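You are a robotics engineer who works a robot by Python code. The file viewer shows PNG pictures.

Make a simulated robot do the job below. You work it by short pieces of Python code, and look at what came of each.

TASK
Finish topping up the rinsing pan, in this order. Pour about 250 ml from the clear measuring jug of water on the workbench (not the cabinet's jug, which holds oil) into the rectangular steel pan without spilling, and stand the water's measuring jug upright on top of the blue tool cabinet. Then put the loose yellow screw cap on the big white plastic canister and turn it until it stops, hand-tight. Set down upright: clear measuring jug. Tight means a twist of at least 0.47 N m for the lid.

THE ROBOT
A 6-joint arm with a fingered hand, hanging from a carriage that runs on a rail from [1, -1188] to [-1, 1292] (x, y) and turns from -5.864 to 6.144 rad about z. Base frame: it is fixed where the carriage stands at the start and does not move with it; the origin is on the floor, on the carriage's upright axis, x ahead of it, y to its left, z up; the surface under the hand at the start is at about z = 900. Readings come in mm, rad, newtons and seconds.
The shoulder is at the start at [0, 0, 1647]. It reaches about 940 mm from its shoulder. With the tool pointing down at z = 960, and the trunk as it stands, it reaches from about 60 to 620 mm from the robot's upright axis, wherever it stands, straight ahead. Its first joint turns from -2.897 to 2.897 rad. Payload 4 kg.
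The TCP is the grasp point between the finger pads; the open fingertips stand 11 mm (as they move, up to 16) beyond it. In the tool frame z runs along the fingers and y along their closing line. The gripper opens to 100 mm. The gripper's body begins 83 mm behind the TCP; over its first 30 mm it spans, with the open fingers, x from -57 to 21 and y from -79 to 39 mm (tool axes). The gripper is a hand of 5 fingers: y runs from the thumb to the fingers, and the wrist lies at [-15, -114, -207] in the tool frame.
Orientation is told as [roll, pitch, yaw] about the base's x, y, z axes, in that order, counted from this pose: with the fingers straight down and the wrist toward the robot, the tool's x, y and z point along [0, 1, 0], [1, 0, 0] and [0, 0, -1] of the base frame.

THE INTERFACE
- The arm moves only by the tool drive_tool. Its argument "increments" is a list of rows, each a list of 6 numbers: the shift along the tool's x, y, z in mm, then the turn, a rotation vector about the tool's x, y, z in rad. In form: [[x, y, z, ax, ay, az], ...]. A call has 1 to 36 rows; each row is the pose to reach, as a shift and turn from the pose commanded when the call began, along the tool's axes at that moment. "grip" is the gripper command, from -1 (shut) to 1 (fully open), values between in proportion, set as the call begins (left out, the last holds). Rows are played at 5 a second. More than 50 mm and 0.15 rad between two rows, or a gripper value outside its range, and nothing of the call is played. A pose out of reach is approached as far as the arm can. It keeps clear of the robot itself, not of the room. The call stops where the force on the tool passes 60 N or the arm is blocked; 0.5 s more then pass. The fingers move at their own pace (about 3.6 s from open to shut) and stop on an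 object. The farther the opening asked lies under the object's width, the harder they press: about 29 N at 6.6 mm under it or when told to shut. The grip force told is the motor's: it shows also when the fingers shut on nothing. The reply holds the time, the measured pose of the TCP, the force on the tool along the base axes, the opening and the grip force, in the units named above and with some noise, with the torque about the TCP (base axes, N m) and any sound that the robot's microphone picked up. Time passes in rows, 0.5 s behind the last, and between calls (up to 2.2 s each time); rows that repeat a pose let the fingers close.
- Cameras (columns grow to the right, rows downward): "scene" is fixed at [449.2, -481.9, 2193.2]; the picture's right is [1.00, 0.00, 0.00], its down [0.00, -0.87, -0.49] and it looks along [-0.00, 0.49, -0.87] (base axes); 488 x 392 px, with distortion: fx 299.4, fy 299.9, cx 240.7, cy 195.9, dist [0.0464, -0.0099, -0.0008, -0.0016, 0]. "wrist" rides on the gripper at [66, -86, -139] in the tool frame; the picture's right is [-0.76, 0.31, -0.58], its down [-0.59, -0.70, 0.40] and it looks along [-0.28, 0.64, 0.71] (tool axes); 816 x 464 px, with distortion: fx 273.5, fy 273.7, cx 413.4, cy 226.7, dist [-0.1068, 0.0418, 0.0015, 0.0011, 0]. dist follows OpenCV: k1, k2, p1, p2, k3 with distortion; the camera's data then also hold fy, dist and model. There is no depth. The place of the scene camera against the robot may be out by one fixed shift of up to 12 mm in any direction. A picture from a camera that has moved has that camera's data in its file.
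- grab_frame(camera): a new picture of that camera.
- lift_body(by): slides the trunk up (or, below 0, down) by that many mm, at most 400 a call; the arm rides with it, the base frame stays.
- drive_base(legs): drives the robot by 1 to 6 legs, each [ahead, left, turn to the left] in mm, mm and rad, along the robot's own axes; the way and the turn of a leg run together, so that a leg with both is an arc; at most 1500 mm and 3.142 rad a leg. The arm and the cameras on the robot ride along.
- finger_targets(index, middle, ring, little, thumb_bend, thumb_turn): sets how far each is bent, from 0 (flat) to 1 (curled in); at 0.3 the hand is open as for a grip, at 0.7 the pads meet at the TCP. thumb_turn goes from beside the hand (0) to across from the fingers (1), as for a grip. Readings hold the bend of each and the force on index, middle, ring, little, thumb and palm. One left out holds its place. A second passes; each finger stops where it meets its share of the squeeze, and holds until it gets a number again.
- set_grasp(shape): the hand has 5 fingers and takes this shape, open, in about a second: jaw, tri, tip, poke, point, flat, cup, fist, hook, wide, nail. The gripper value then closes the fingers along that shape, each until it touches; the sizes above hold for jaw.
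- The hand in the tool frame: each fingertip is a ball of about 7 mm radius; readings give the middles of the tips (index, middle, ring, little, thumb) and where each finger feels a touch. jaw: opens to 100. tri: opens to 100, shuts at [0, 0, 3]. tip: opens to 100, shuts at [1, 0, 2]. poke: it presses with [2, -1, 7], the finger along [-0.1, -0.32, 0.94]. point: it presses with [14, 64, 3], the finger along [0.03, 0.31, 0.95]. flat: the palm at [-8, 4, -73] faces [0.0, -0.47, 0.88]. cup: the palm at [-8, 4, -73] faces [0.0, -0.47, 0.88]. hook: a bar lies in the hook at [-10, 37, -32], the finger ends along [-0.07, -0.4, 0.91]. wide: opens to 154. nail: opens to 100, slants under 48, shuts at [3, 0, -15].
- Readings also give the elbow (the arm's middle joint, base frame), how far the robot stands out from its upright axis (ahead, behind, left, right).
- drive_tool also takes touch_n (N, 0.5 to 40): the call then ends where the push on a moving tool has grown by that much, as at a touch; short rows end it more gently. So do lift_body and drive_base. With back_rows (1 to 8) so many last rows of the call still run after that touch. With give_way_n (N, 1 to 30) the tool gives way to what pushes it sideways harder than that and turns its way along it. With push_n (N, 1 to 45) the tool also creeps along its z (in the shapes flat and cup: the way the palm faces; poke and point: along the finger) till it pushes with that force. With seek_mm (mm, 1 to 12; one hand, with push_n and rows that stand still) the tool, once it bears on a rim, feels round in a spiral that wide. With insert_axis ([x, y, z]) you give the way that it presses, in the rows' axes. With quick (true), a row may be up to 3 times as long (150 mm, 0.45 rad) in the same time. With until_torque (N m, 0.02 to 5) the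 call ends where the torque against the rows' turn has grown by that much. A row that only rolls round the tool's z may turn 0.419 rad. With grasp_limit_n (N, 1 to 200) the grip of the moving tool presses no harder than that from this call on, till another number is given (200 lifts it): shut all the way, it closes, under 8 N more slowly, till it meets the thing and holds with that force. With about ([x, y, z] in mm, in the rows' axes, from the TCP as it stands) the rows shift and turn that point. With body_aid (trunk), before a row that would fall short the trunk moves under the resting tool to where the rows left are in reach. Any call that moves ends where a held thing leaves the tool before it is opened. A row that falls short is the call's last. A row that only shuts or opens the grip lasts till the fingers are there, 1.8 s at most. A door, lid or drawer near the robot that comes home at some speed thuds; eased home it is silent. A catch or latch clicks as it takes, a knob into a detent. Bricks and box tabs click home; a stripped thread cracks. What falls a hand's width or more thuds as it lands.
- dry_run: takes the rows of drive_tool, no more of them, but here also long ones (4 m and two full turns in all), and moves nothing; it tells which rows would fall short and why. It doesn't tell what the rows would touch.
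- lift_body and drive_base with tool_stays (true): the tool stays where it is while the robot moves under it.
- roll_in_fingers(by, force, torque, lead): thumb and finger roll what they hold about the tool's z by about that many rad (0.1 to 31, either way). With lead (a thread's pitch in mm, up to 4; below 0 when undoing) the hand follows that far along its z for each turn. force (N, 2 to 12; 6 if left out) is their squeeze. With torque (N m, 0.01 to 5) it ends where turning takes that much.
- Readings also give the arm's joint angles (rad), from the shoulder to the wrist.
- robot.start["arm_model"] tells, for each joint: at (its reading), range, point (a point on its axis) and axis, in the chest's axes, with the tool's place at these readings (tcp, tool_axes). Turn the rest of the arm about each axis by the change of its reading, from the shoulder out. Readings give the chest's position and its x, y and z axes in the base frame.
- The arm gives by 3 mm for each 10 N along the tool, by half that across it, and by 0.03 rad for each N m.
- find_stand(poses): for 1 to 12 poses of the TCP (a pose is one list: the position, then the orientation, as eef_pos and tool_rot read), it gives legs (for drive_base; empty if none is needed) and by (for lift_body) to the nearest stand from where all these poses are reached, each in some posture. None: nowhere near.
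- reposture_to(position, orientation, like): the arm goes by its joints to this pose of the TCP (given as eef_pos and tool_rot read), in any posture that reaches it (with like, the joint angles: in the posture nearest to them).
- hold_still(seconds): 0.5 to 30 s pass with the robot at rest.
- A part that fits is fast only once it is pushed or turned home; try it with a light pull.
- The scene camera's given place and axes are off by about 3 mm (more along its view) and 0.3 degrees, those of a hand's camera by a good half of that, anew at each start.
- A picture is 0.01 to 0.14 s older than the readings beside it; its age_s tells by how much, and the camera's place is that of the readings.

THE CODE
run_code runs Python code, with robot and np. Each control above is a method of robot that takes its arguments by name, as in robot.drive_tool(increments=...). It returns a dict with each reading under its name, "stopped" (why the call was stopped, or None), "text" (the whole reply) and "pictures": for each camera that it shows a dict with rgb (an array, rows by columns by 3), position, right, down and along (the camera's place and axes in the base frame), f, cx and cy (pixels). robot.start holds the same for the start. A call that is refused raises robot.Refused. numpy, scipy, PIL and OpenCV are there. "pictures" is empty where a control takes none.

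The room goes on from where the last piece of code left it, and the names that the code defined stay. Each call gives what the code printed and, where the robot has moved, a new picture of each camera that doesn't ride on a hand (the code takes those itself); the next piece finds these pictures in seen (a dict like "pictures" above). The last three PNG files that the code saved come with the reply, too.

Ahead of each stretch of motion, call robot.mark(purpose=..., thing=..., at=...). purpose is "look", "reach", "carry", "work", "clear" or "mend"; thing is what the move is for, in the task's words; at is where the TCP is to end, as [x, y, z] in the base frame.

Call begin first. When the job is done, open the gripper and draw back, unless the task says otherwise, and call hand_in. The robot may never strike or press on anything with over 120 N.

Request:
begin()

```text
The code runs in /workdir/runs/start0.
t: 0.0
eef_pos: [550.4, -335.9, 1282.9]
tool_rot: [0.001, -0.001, -0.001]
force: [0.2, -0.7, 0.0]
torque: [-0.04, 0.0, 0.01]
width: 99.8
gripper_force: 0.1
shape: jaw
bend: [0.3, 0.3, 0.3, 0.3, 0.3, 0.98]
finger forces: [0.1, 0.0, 0.0, 0.0, 0.0, 0.0]
fingertips: [[5.5, 55.1, 0.2], [-11.2, 57.2, 4.7], [-28.8, 56.2, 0.2], [-43.0, 52.9, -20.8], [-0.9, -57.8, 3.2]]
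joint angles: [0.815, 0.824, 0.0, 1.143, -1.407, -1.11, 0.686]
elbow: [203.1, -218.4, 1420.0]
trunk travel left (down, up): [-600.0, 0.0]
robot x, y, heading: [3.5, 0.9, -0.003]
stands out: [621.0, 100.0, 100.0, 457.0]
chest position: [0.7, 0.8, 1647.1]
chest axes: [[1.0, 0.0, 0.0], [0.0, 1.0, 0.0], [0.0, 0.0, 1.0]]
at 0 s; pictures: scene
```

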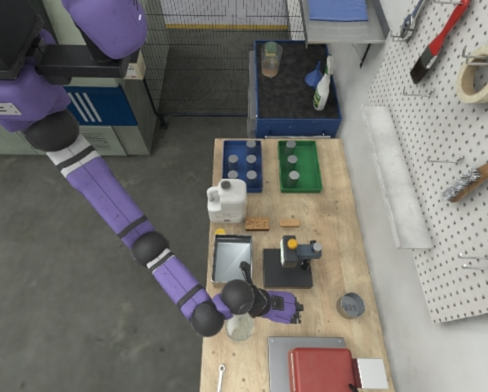

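```python
import numpy as np, cv2
from PIL import Image
print({k:(v if k not in('pictures','text') else None) for k,v in robot.start.items()})
s=robot.grab_frame(camera='scene'); w=robot.grab_frame(camera='wrist')
S0=s['pictures']['scene']; W0=w['pictures']['wrist']
print({k:v for k,v in S0.items() if k!='rgb'}); print({k:v for k,v in W0.items() if k!='rgb'})
def save(p,name,box=None,k=3):
    im=p['rgb'] if isinstance(p,dict) else p
    im=np.asarray(im).astype(np.uint8)
    if box: im=im[box[1]:box[3],box[0]:box[2]]
    Image.fromarray(cv2.resize(im,None,fx=k,fy=k,interpolation=cv2.INTER_CUBIC)).save(name)
save(S0,'s.png',k=3); save(S0,'s2.png',(180,160,340,360),6); save(W0,'w.png',k=2)
```

```text
{'stopped': None, 'text': None, 't': 0.0, 'eef_pos': [550.4, -335.9, 1282.9], 'tool_rot': [0.001, -0.001, -0.001], 'force': [0.2, -0.7, 0.0], 'torque': [-0.04, 0.0, 0.01], 'width': 99.8, 'gripper_force': 0.1, 'shape': 'jaw', 'bend': [0.3, 0.3, 0.3, 0.3, 0.3, 0.98], 'finger forces': [0.1, 0.0, 0.0, 0.0, 0.0, 0.0], 'fingertips': [[5.5, 55.1, 0.2], [-11.2, 57.2, 4.7], [-28.8, 56.2, 0.2], [-43.0, 52.9, -20.8], [-0.9, -57.8, 3.2]], 'joint angles': [0.815, 0.824, 0.0, 1.143, -1.407, -1.11, 0.686], 'elbow': [203.1, -218.4, 1420.0], 'trunk travel left (down, up)': [-600.0, 0.0], 'robot x, y, heading': [3.5, 0.9, -0.003], 'stands out': [621.0, 100.0, 100.0, 457.0], 'chest position': [0.7, 0.8, 1647.1], 'chest axes': [[1.0, 0.0, 0.0], [0.0, 1.0, 0.0], [0.0, 0.0, 1.0]], 'pictures': None, 'arm_model': {'at': [0.81577, 0.82397, 0.0, 1.14319, -1.40743, -1.11055, 0.68504], 'range': [[-2.86234, 2.86234], [-1.15192, 2.16421], [0.0, 0.0], [0.03491, 2.56563], [-1.46608, 1.46608], [-2.00713, 2.00713], [-3.00197, 3.00197]], 'point': [[0.0, 0.0, 102.8], [0.0, 0.0, 0.0], [56.0, -59.5, -75.6], [204.1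, -216.9, -224.6], [371.9, -395.2, -162.8], [436.0, -350.9, -157.9], [478.2, -350.9, -213.8]], 'axis': [[0.0, 0.0, -1.0], [-0.7283, -0.6853, 0.0], [0.0, 0.0, 0.0], [-0.7283, -0.6853, 0.0], [0.2645, -0.2811, -0.9225], [0.5054, -0.7743, 0.3808], [0.6018, 0.0, -0.7986]], 'slides': [False, False, False, False, False, False, False], 'tcp': [550.3, -336.0, -364.9], 'tool_axes': [[-0.0001, 1.0, -0.0001], [1.0, 0.0001, 0.0], [0.0, -0.0001, -1.0]]}}
{'position': array([ 449.2, -481.9, 2193.2]), 'right': array([1.    , 0.0023, 0.    ]), 'down': array([ 0.002 , -0.8744, -0.4852]), 'along': array([-0.0011,  0.4852, -0.8744]), 'f': 299.4, 'cx': 240.7, 'cy': 195.9, 'fy': 299.9, 'dist': array([ 0.0464, -0.0099, -0.0008, -0.0016,  0.    ]), 'model': 'radial', 'age_s': 0.043}
{'position': array([ 463.5, -269.6, 1420.5]), 'right': array([ 0.3067, -0.7572,  0.5767]), 'down': array([-0.7026, -0.5889, -0.3994]), 'along': array([ 0.6421, -0.2827, -0.7126]), 'f': 273.5, 'cx': 413.4, 'cy': 226.7, 'fy': 273.7, 'dist': array([-0.1068,  0.0418,  0.0015,  0.0011,  0.    ]), 'model': 'radial', 'age_s': 0.029}
at 0 s; pictures: s.png, s2.png, w.png
```

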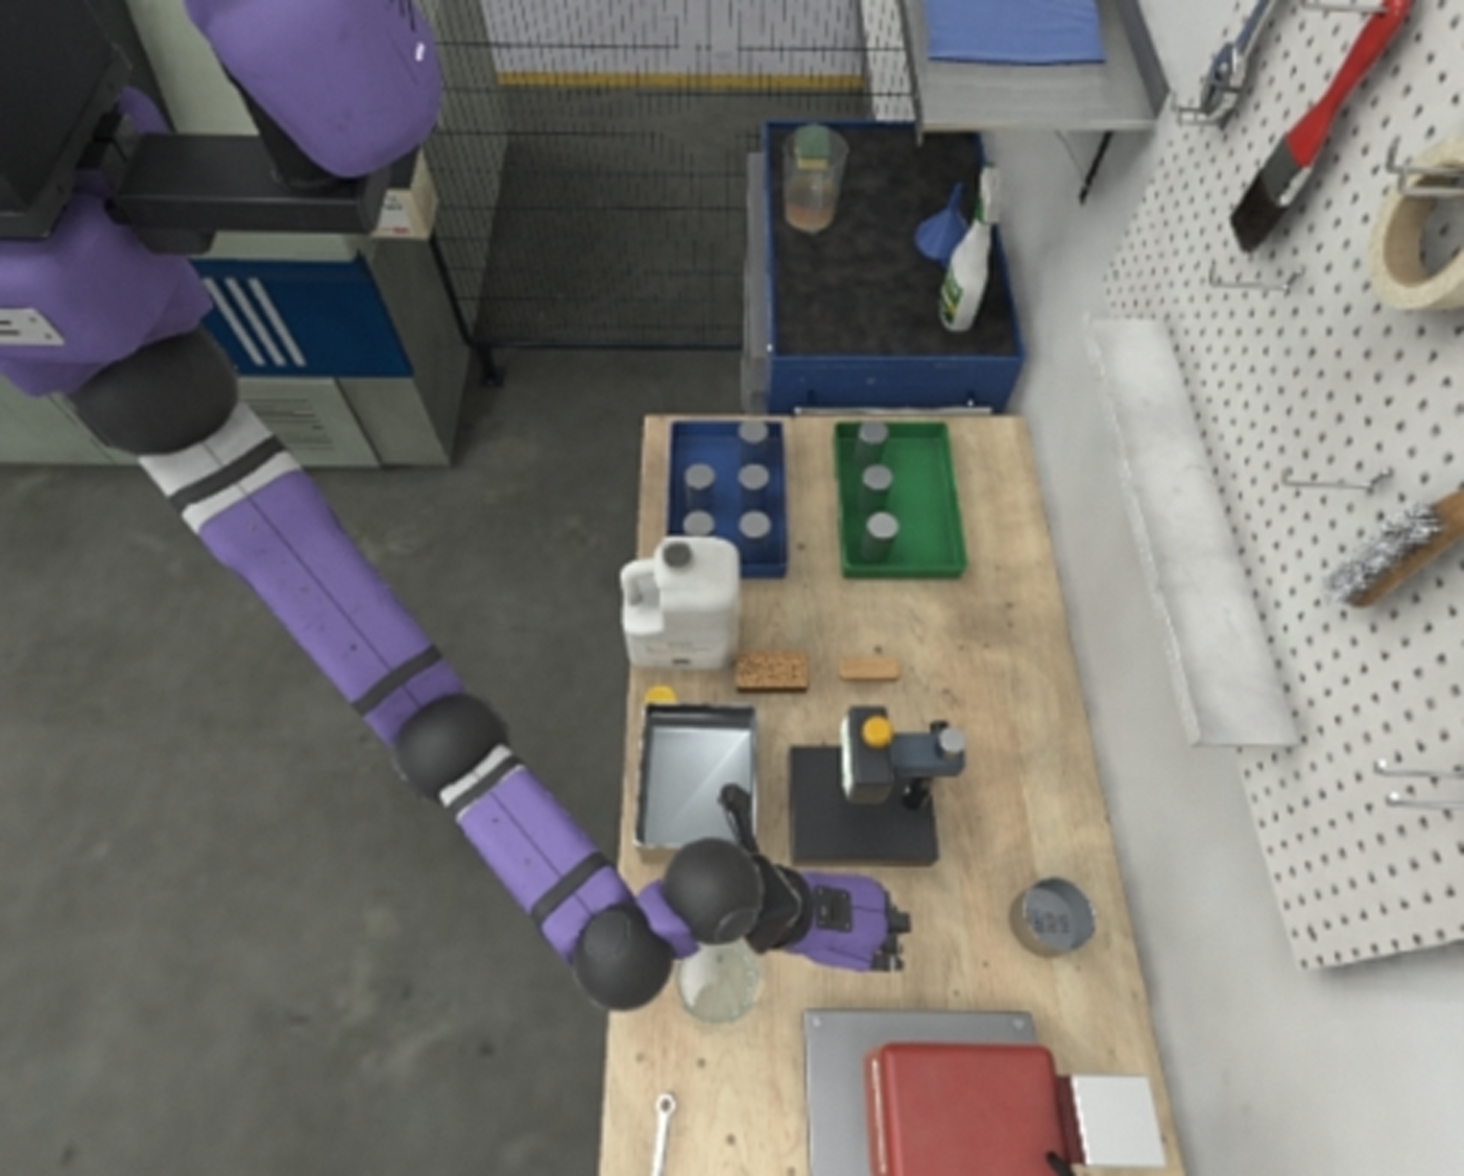

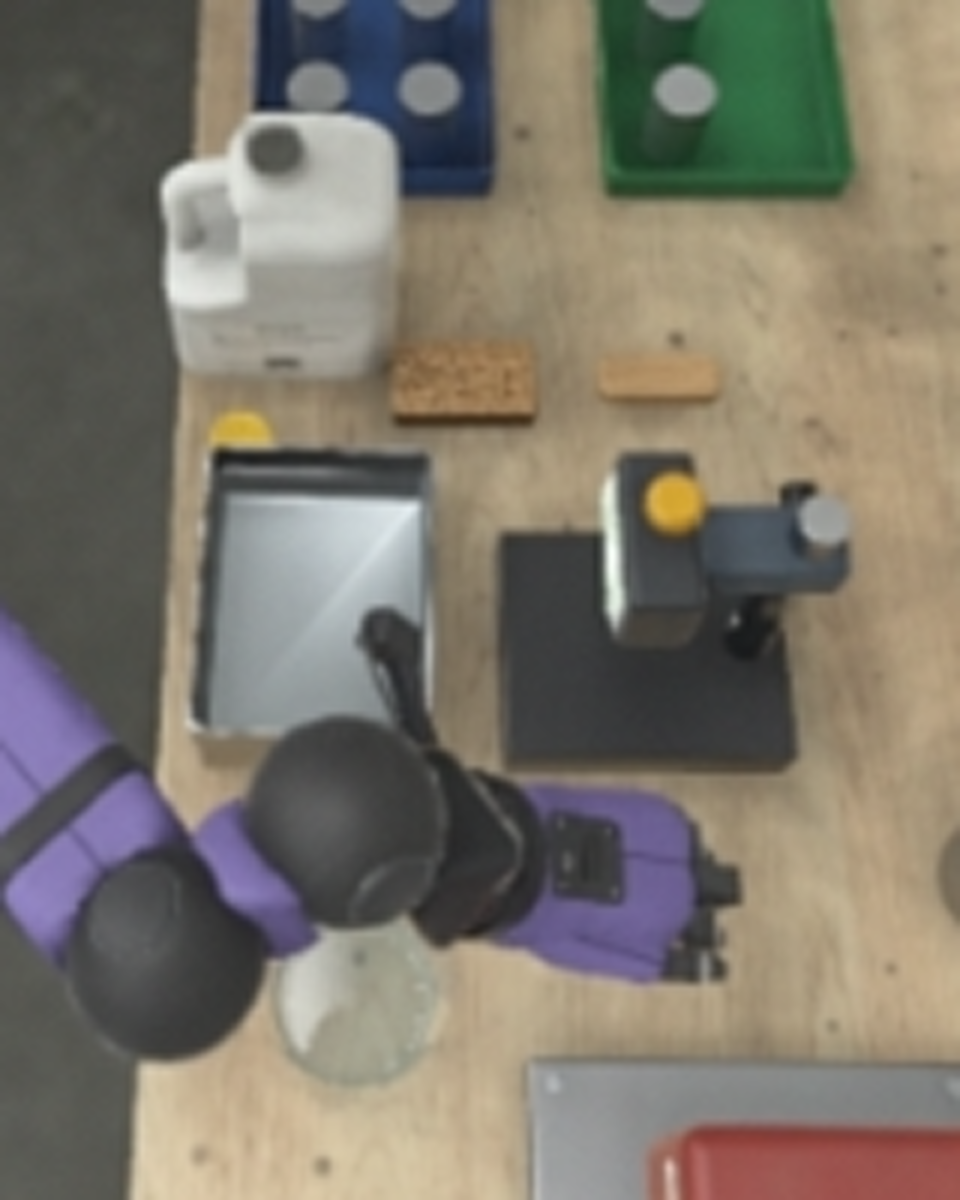

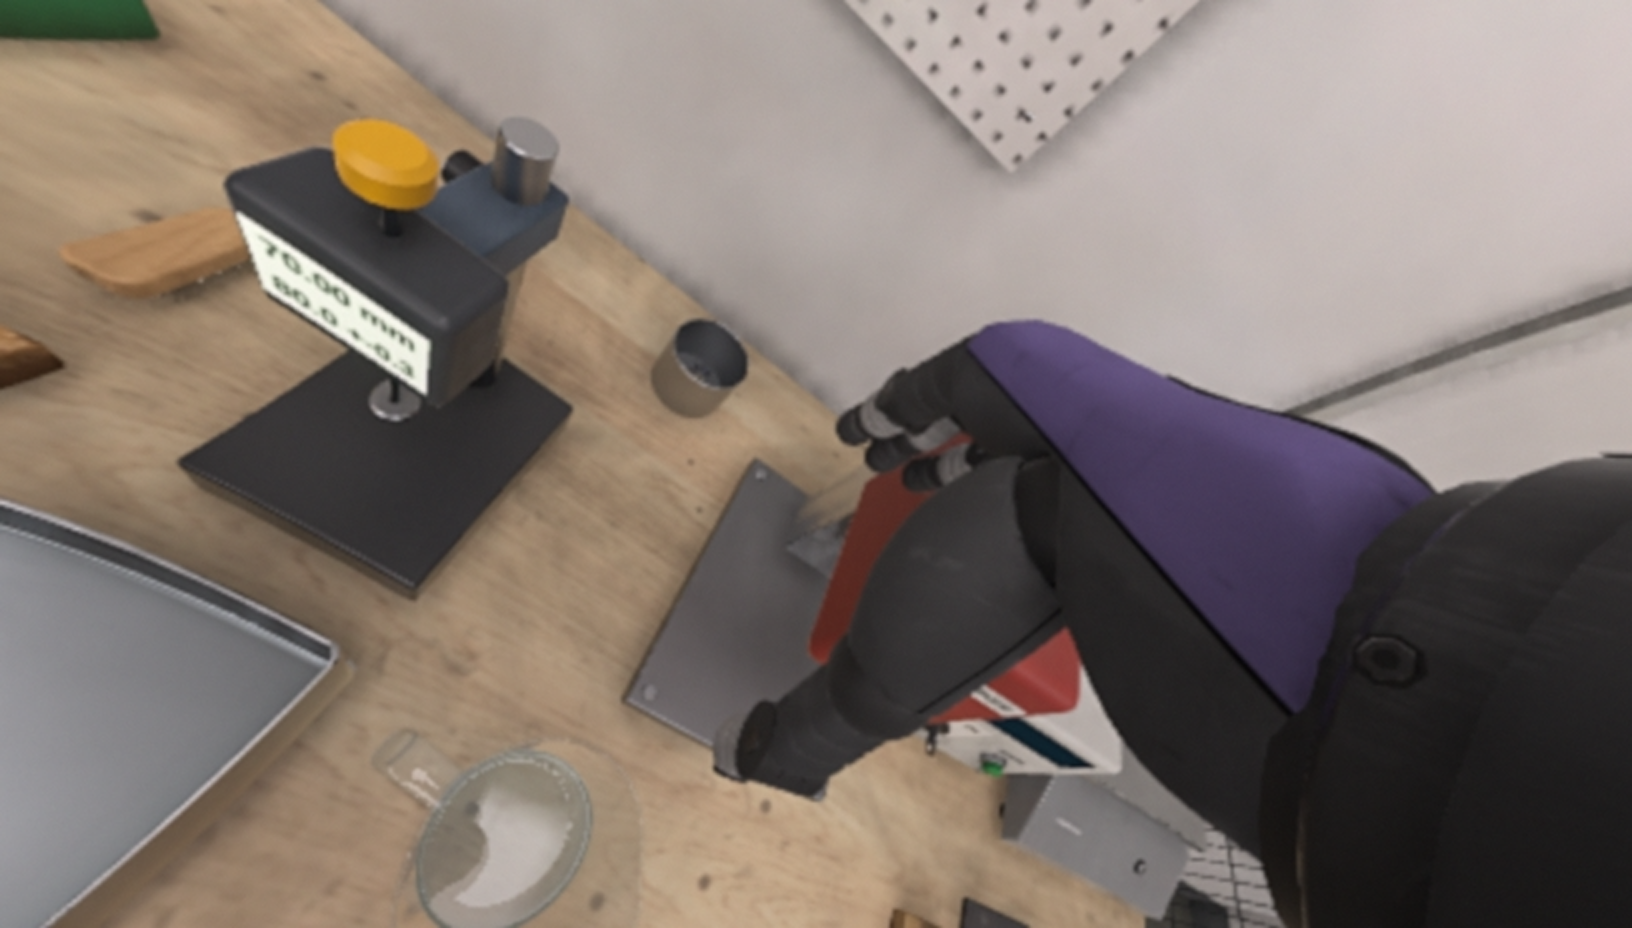

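```python
def avg(cam,n=6):
    ps=[robot.grab_frame(camera=cam)['pictures'][cam] for _ in range(n)]
    p=dict(ps[-1]); p['rgb']=np.mean([q['rgb'].astype(float) for q in ps],0)
    for k in('position','right','down','along'): p[k]=np.mean([q[k] for q in ps],0)
    return p
def Kd(p): return np.array([[p['f'],0,p['cx']],[0,p['fy'],p['cy']],[0,0,1.]]),np.array(p['dist'],float)
def Rc(p): return np.array([p['right'],p['down'],p['along']],float).T
def ray(p,u,v):
    K,d=Kd(p); q=cv2.undistortPointsIter(np.array([[[u,v]]],float),K,d,None,None,(3,100,1e-9))[0,0]
    r=Rc(p)@np.array([q[0],q[1],1]); return r/np.linalg.norm(r)
def atz(p,u,v,z):
    r=ray(p,u,v); o=np.array(p['position']); return o+r*(z-o[2])/r[2]
def proj(p,P):
    P=np.atleast_2d(P).astype(float); K,d=Kd(p); c=(P-p['position'])@Rc(p)
    return cv2.projectPoints(c,np.zeros(3),np.zeros(3),K,d)[0][:,0]
def tri(obs):
    A=np.zeros((3,3));b=np.zeros(3)
    for p,u,v in obs:
        r=ray(p,u,v);M=np.eye(3)-np.outer(r,r);A+=M;b+=M@p['position']
    X=np.linalg.solve(A,b); return X,[np.round(proj(p,X)[0]-[u,v],1) for p,u,v in obs]
def zoom(p,name,box,k,pts=None,stretch=False,grid=10,lines=None):
    im=np.asarray(p['rgb'],np.float32)[box[1]:box[3],box[0]:box[2]]
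    im=cv2.resize(im,None,fx=k,fy=k,interpolation=cv2.INTER_CUBIC)
    if stretch:
        lo=np.percentile(im,2,axis=(0,1));hi=np.percentile(im,99.5,axis=(0,1)); im=(im-lo)/(hi-lo)*255
    im=np.ascontiguousarray(np.clip(im,0,255).astype(np.uint8))
    f=lambda u,v:(int(round((u-box[0]+.5)*k-.5)),int(round((v-box[1]+.5)*k-.5)))
    for u in range(-(-box[0]//grid)*grid,box[2],grid):
        x=f(u,0)[0]; cv2.line(im,(x,0),(x,8),(255,0,0),1); cv2.putText(im,str(u),(x-12,20),0,0.4,(255,0,0),1)
    for v in range(-(-box[1]//grid)*grid,box[3],grid):
        y=f(0,v)[1]; cv2.line(im,(0,y),(8,y),(255,0,0),1); cv2.putText(im,str(v),(10,y+4),0,0.4,(255,0,0),1)
    if pts is not None:
        for u,v in proj(p,pts): cv2.circle(im,f(u,v),1,(255,0,255),-1)
    Image.fromarray(im).save(name)
np.set_printoptions(precision=3,suppress=True,linewidth=160)
S0=avg('scene',10);W0=avg('wrist',10)
zoom(W0,'a.png',(160,330,360,464),7,stretch=True)
zoom(S0,'b.png',(210,295,275,355),16,stretch=True,grid=5)
zoom(S0,'c.png',(240,25,350,145),9)
print(robot.grab_frame(camera='scene')['text'])
```

```text
taken
at 0 s; pictures: a.png, b.png, c.png
```

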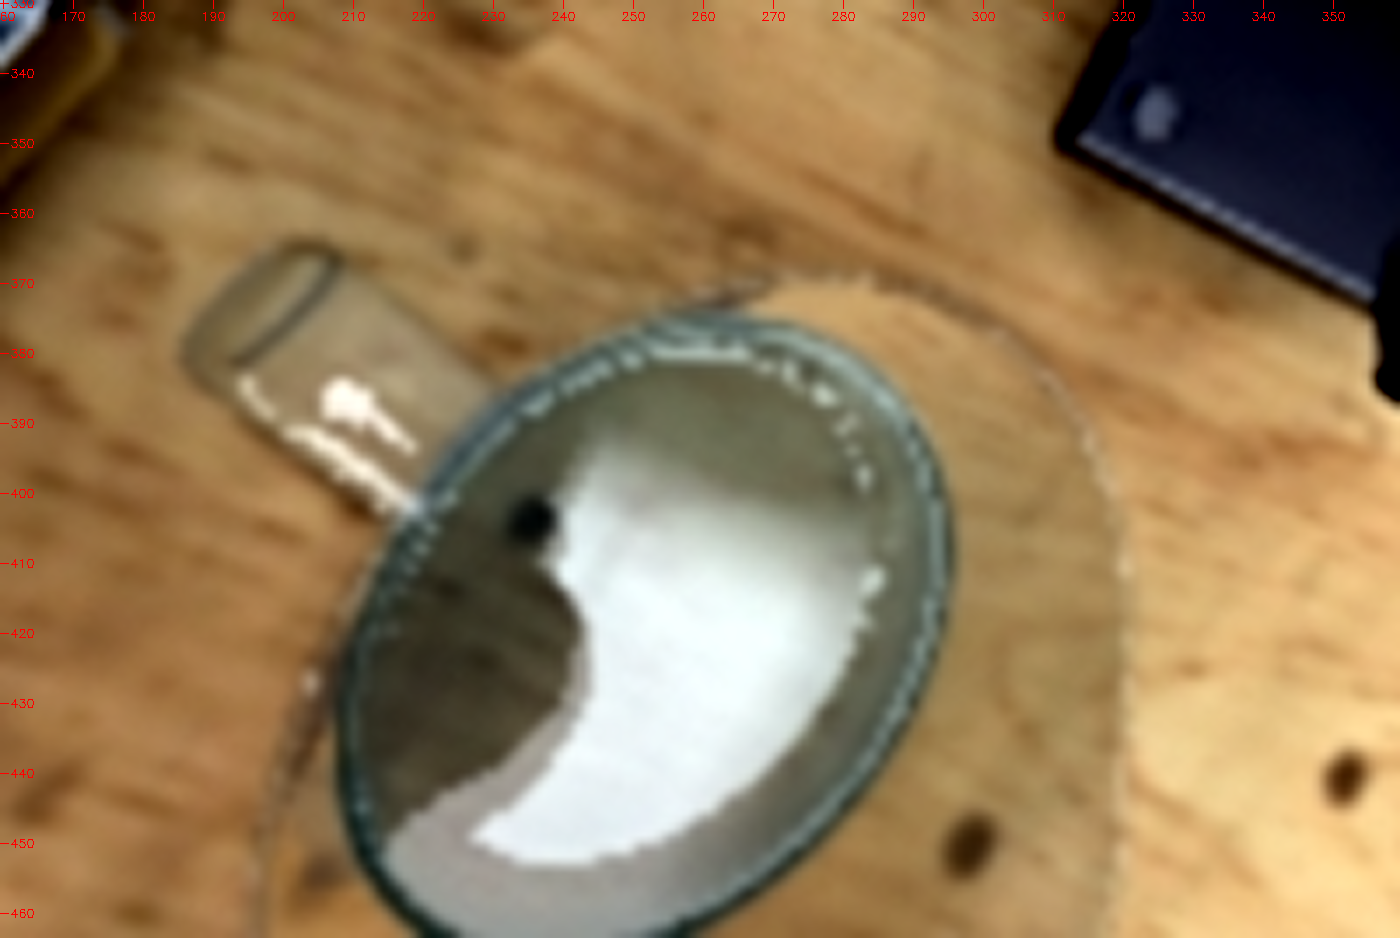

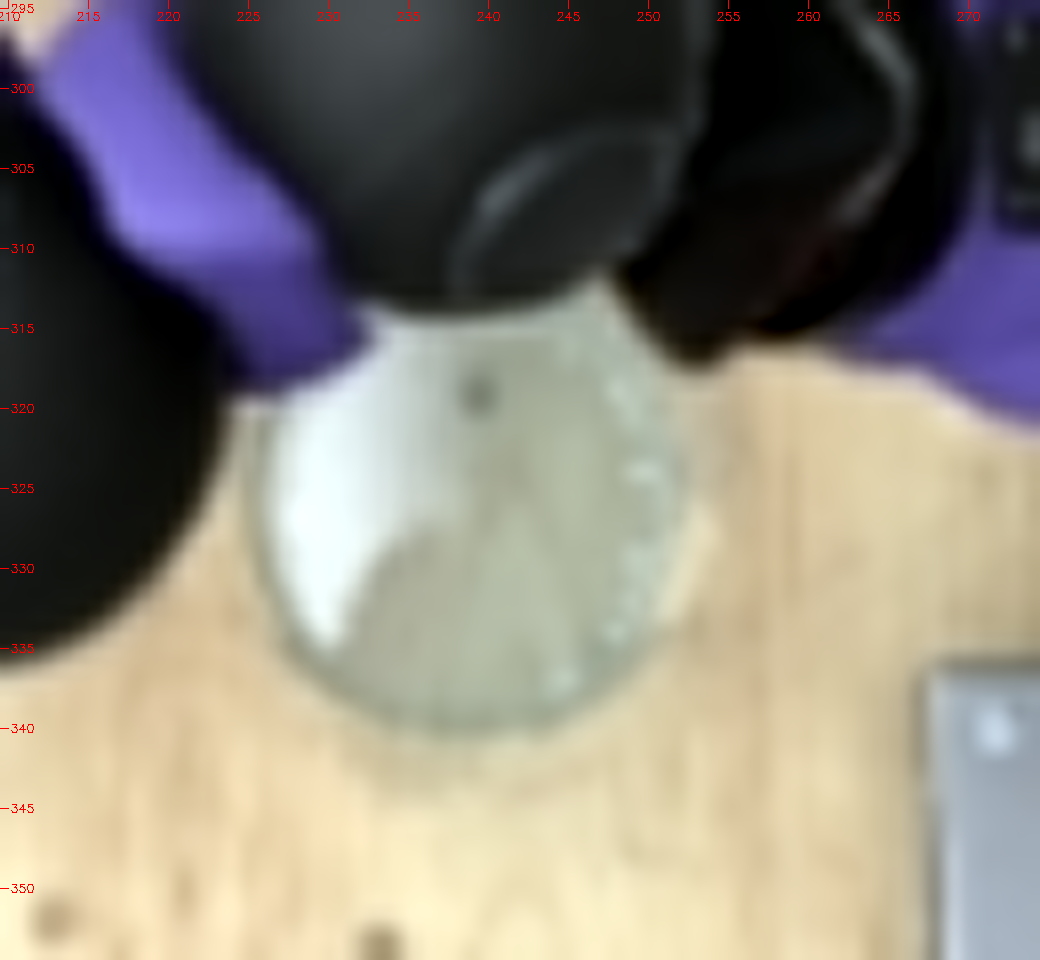

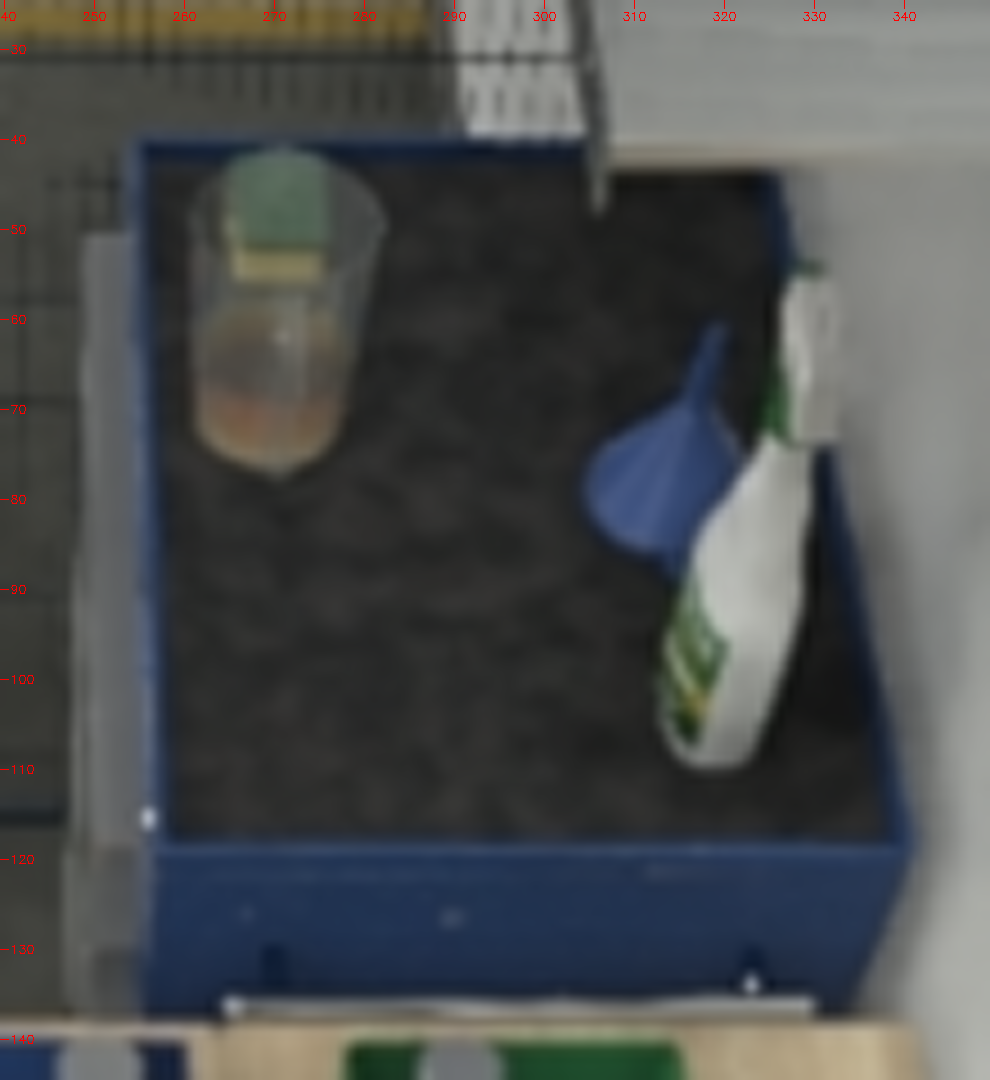

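```python
for a,b in [((235.5,404),(239.4,319)),((298,450.5),(233.3,354)),((324.7,345.8),(271.8,340))]:
    print(tri([(W0,*a),(S0,*b)]),atz(W0,*a,900),atz(S0,*b,900))
def ortho(p,z,x0,x1,y0,y1,k=2,stretch=False,step=50):
    xs=np.arange(x0,x1,1/k);ys=np.arange(y1,y0,-1/k)
    X,Y=np.meshgrid(xs,ys);P=np.stack([X.ravel(),Y.ravel(),np.full(X.size,z)],1)
    c=(P-p['position'])@Rc(p); x=c[:,0]/c[:,2];y=c[:,1]/c[:,2];r2=x*x+y*y;d=p['dist']
    g=1+d[0]*r2+d[1]*r2*r2
    u=p['f']*(x*g+2*d[2]*x*y+d[3]*(r2+2*x*x))+p['cx'];v=p['fy']*(y*g+d[2]*(r2+2*y*y)+2*d[3]*x*y)+p['cy']
    u[c[:,2]<=0]=-99
    im=cv2.remap(np.asarray(p['rgb'],np.float32),u.reshape(X.shape).astype(np.float32),v.reshape(X.shape).astype(np.float32),cv2.INTER_CUBIC)
    if stretch:
        m=im.sum(2)>0;lo=np.percentile(im[m],2,axis=0);hi=np.percentile(im[m],99.5,axis=0); im=(im-lo)/(hi-lo)*255
    im=np.ascontiguousarray(np.clip(im,0,255).astype(np.uint8))
    for x in range(-(-x0//step)*step,x1,step):
        for y in range(-(-y0//step)*step,y1,step):
            cv2.drawMarker(im,(int((x-x0)*k),int((y1-y)*k)),(255,0,0),0,5,1)
        cv2.putText(im,str(x),(int((x-x0)*k)-12,12),0,0.4,(255,0,0),1)
    for y in range(-(-y0//step)*step,y1,step): cv2.putText(im,str(y),(2,int((y1-y)*k)+4),0,0.4,(255,0,0),1)
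    return im
def sv(n,*ims): Image.fromarray(np.hstack(ims)).save(n)
sv('a.png',ortho(S0,900,280,800,-700,300,1.2),ortho(W0,900,280,800,-700,300,1.2))
sv('b.png',ortho(S0,1000,340,560,-480,-220,3.5,True,20),ortho(W0,1000,340,560,-480,-220,3.5,True,20))
```

```text
(array([ 443.57 , -328.647,  915.832]), [array([ 0.3, -0.4]), array([-0.1, -0. ])]) [ 442.46  -330.426  900.   ] [ 443.975 -326.822  900.   ]
(array([ 421.275, -448.495,  900.051]), [array([ 0.2, -0.3]), array([-0.1, -0. ])]) [ 420.951 -448.463  900.   ] [ 421.593 -448.546  900.   ]
(array([ 566.764, -403.015,  926.411]), [array([ 0.1, -0.4]), array([-0.2,  0.1])]) [ 571.616 -410.351  900.   ] [ 569.855 -401.149  900.   ]
at 0 s; pictures: a.png, b.png
```

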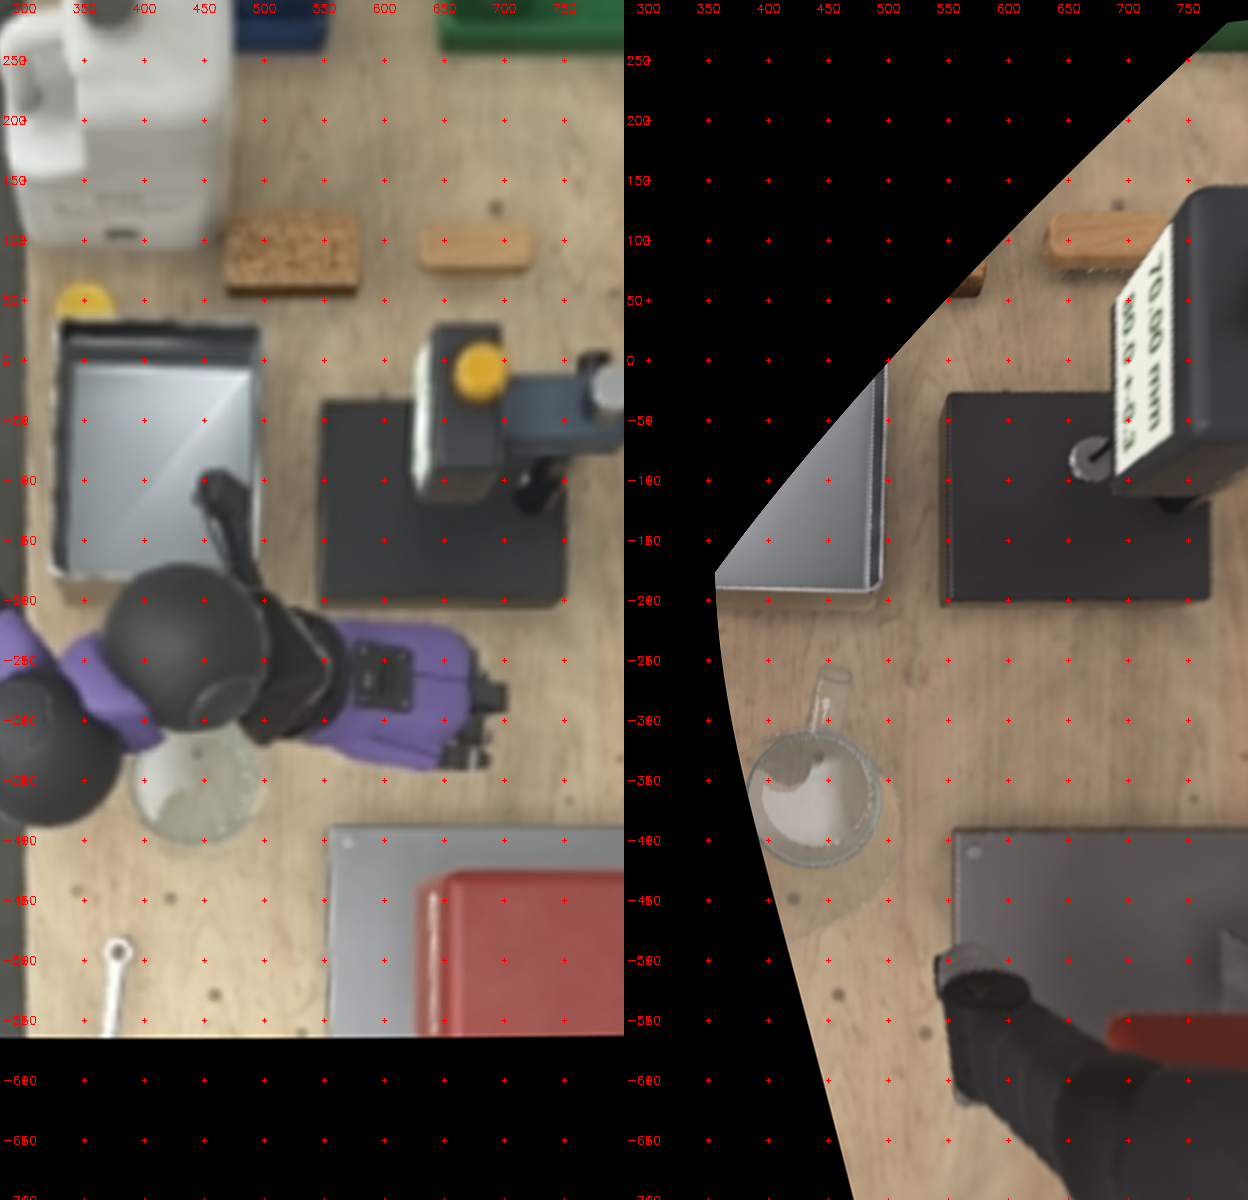

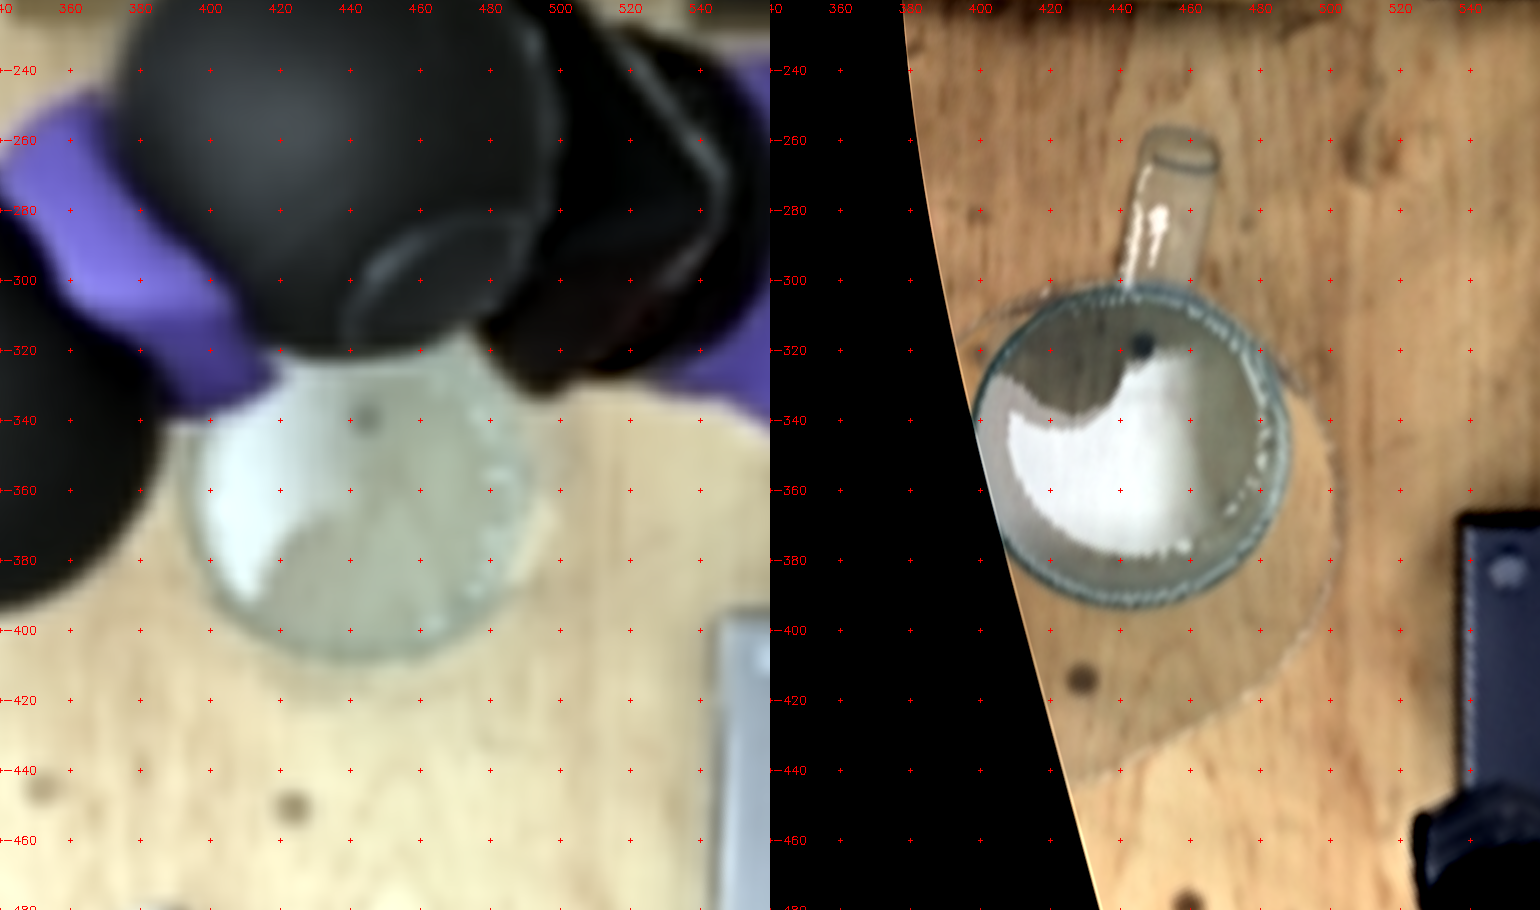

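```python
from scipy.spatial.transform import Rotation as Ro, Slerp
from scipy.optimize import least_squares
AM=robot.start['arm_model']; q0=np.array(AM['at']); RNG=np.array(AM['range']); PT=np.array(AM['point']); AX=np.array(AM['axis'])
JI=[0,1,3,4,5,6]
R0=np.array([[0,1,0],[1,0,0],[0,0,-1.]]).T
def rv(v): return cv2.Rodrigues(np.array(v,float))[0]
def lg(R): return Ro.from_matrix(R).as_rotvec()
def fk(q,pts=False):
    R=np.eye(3);t=np.zeros(3);P=[]
    for i in range(7):
        P.append(R@PT[i]+t)
        if i==2: continue
        Ri=rv(AX[i]/np.linalg.norm(AX[i])*(q[i]-q0[i])); t=t+R@(PT[i]-Ri@PT[i]); R=R@Ri
    out=(R@np.array(AM['tcp'])+t,R@R0)
    return out+(np.array(P),) if pts else out
def ik(p,R,chest,qs):
    def f(x):
        q=np.zeros(7);q[JI]=x;a,b=fk(q); return np.r_[a+chest-p,200*lg(b@R.T)]
    x0=np.clip(np.array(qs)[JI],RNG[JI,0]+1e-4,RNG[JI,1]-1e-4)
    r=least_squares(f,x0,bounds=(RNG[JI,0],RNG[JI,1]),max_nfev=60); q=np.zeros(7);q[JI]=r.x
    return q,np.linalg.norm(r.fun)
rng=np.random.default_rng(0)
def ikall(p,R,chest,n=14):
    out=[]
    for i in range(n):
        qs=rng.uniform(RNG[:,0],RNG[:,1]); qs[0]=-np.arctan2(p[1]-chest[1],p[0]-chest[0])+rng.normal()*.3
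        q,e=ik(p,R,chest,qs)
        if e<0.5 and not any(np.abs(q-o).max()<.02 for o in out): out.append(q)
    return out
def marg(q): return np.min(np.minimum(q-RNG[:,0],RNG[:,1]-q)[JI])
D=np.radians
def Rside(al,pitch=0):
    z=np.array([np.cos(al)*np.cos(pitch),np.sin(al)*np.cos(pitch),-np.sin(pitch)]);y=np.array([np.sin(al),-np.cos(al),0]);return np.array([np.cross(y,z),y,z]).T
def rpy(R): return Ro.from_matrix(R@R0.T).as_euler('xyz')
def Rof(r): return Ro.from_euler('xyz',r).as_matrix()@R0
J=np.array([441,-356,985.]); Rg=Rside(D(28)); pg=J+Rg[:,2]*12
for cy in(-700,-500,-300,-150,0):
  for cz in(1647,1500,1350,1200):
    print(cy,cz,[(np.round(q,2),round(marg(q),2)) for q in ikall(pg,Rg,np.array([0,cy,cz]),8)])
```

```text
-700 1647 []
-700 1500 []
-700 1350 [(array([-1.21,  0.29,  0.  ,  1.3 ,  1.37, -0.  ,  1.56]), np.float64(0.1))]
-700 1200 [(array([-1.21,  0.35,  0.  ,  1.77,  1.4 , -0.11,  1.03]), np.float64(0.07))]
-500 1647 []
-500 1500 [(array([-0.88, -0.07,  0.  ,  1.19,  1.08,  0.22,  1.96]), np.float64(0.38))]
-500 1350 [(array([-0.88, -0.2 ,  0.  ,  1.87,  1.04, -0.05,  1.49]), np.float64(0.43))]
-500 1200 [(array([-0.89, -0.08,  0.  ,  2.31,  1.14, -0.31,  0.98]), np.float64(0.26))]
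-300 1647 []
-300 1500 [(array([ 0.25, -0.28,  0.  ,  1.45, -0.1 ,  0.4 ,  1.53]), np.float64(0.87))]
-300 1350 [(array([ 0.24, -0.4 ,  0.  ,  2.01, -0.09, -0.04,  1.57]), np.float64(0.55))]
-300 1200 [(array([ 0.25, -0.32,  0.  ,  2.42, -0.11, -0.53,  1.63]), np.float64(0.14))]
-150 1647 []
-150 1500 [(array([ 0.94, -0.03,  0.  ,  1.18, -0.83,  0.29,  1.27]), np.float64(0.64))]
-150 1350 [(array([ 0.93, -0.16,  0.  ,  1.83, -0.77, -0.07,  1.64]), np.float64(0.69))]
-150 1200 [(array([ 0.95, -0.05,  0.  ,  2.24, -0.9 , -0.42,  2.04]), np.float64(0.33))]
0 1647 []
0 1500 []
0 1350 [(array([ 1.18,  0.2 ,  0.  ,  1.42, -1.02, -0.02,  1.61]), np.float64(0.44))]
0 1200 [(array([ 1.19,  0.28,  0.  ,  1.84, -1.1 , -0.27,  2.05]), np.float64(0.37))]
at 0 s; pictures: none, as the robot has not moved
```

```python
zoom(S0,'a.png',(195,170,275,295),10)
zoom(W0,'b.png',(0,230,200,464),5)
print(tri([(W0,193,78),(S0,292,243.3)]))
```

```text
(array([ 622.237, -126.286, 1223.733]), [array([2.1, 1. ]), array([-0.2, -0.4])])
at 0 s; pictures: a.png, b.png
```

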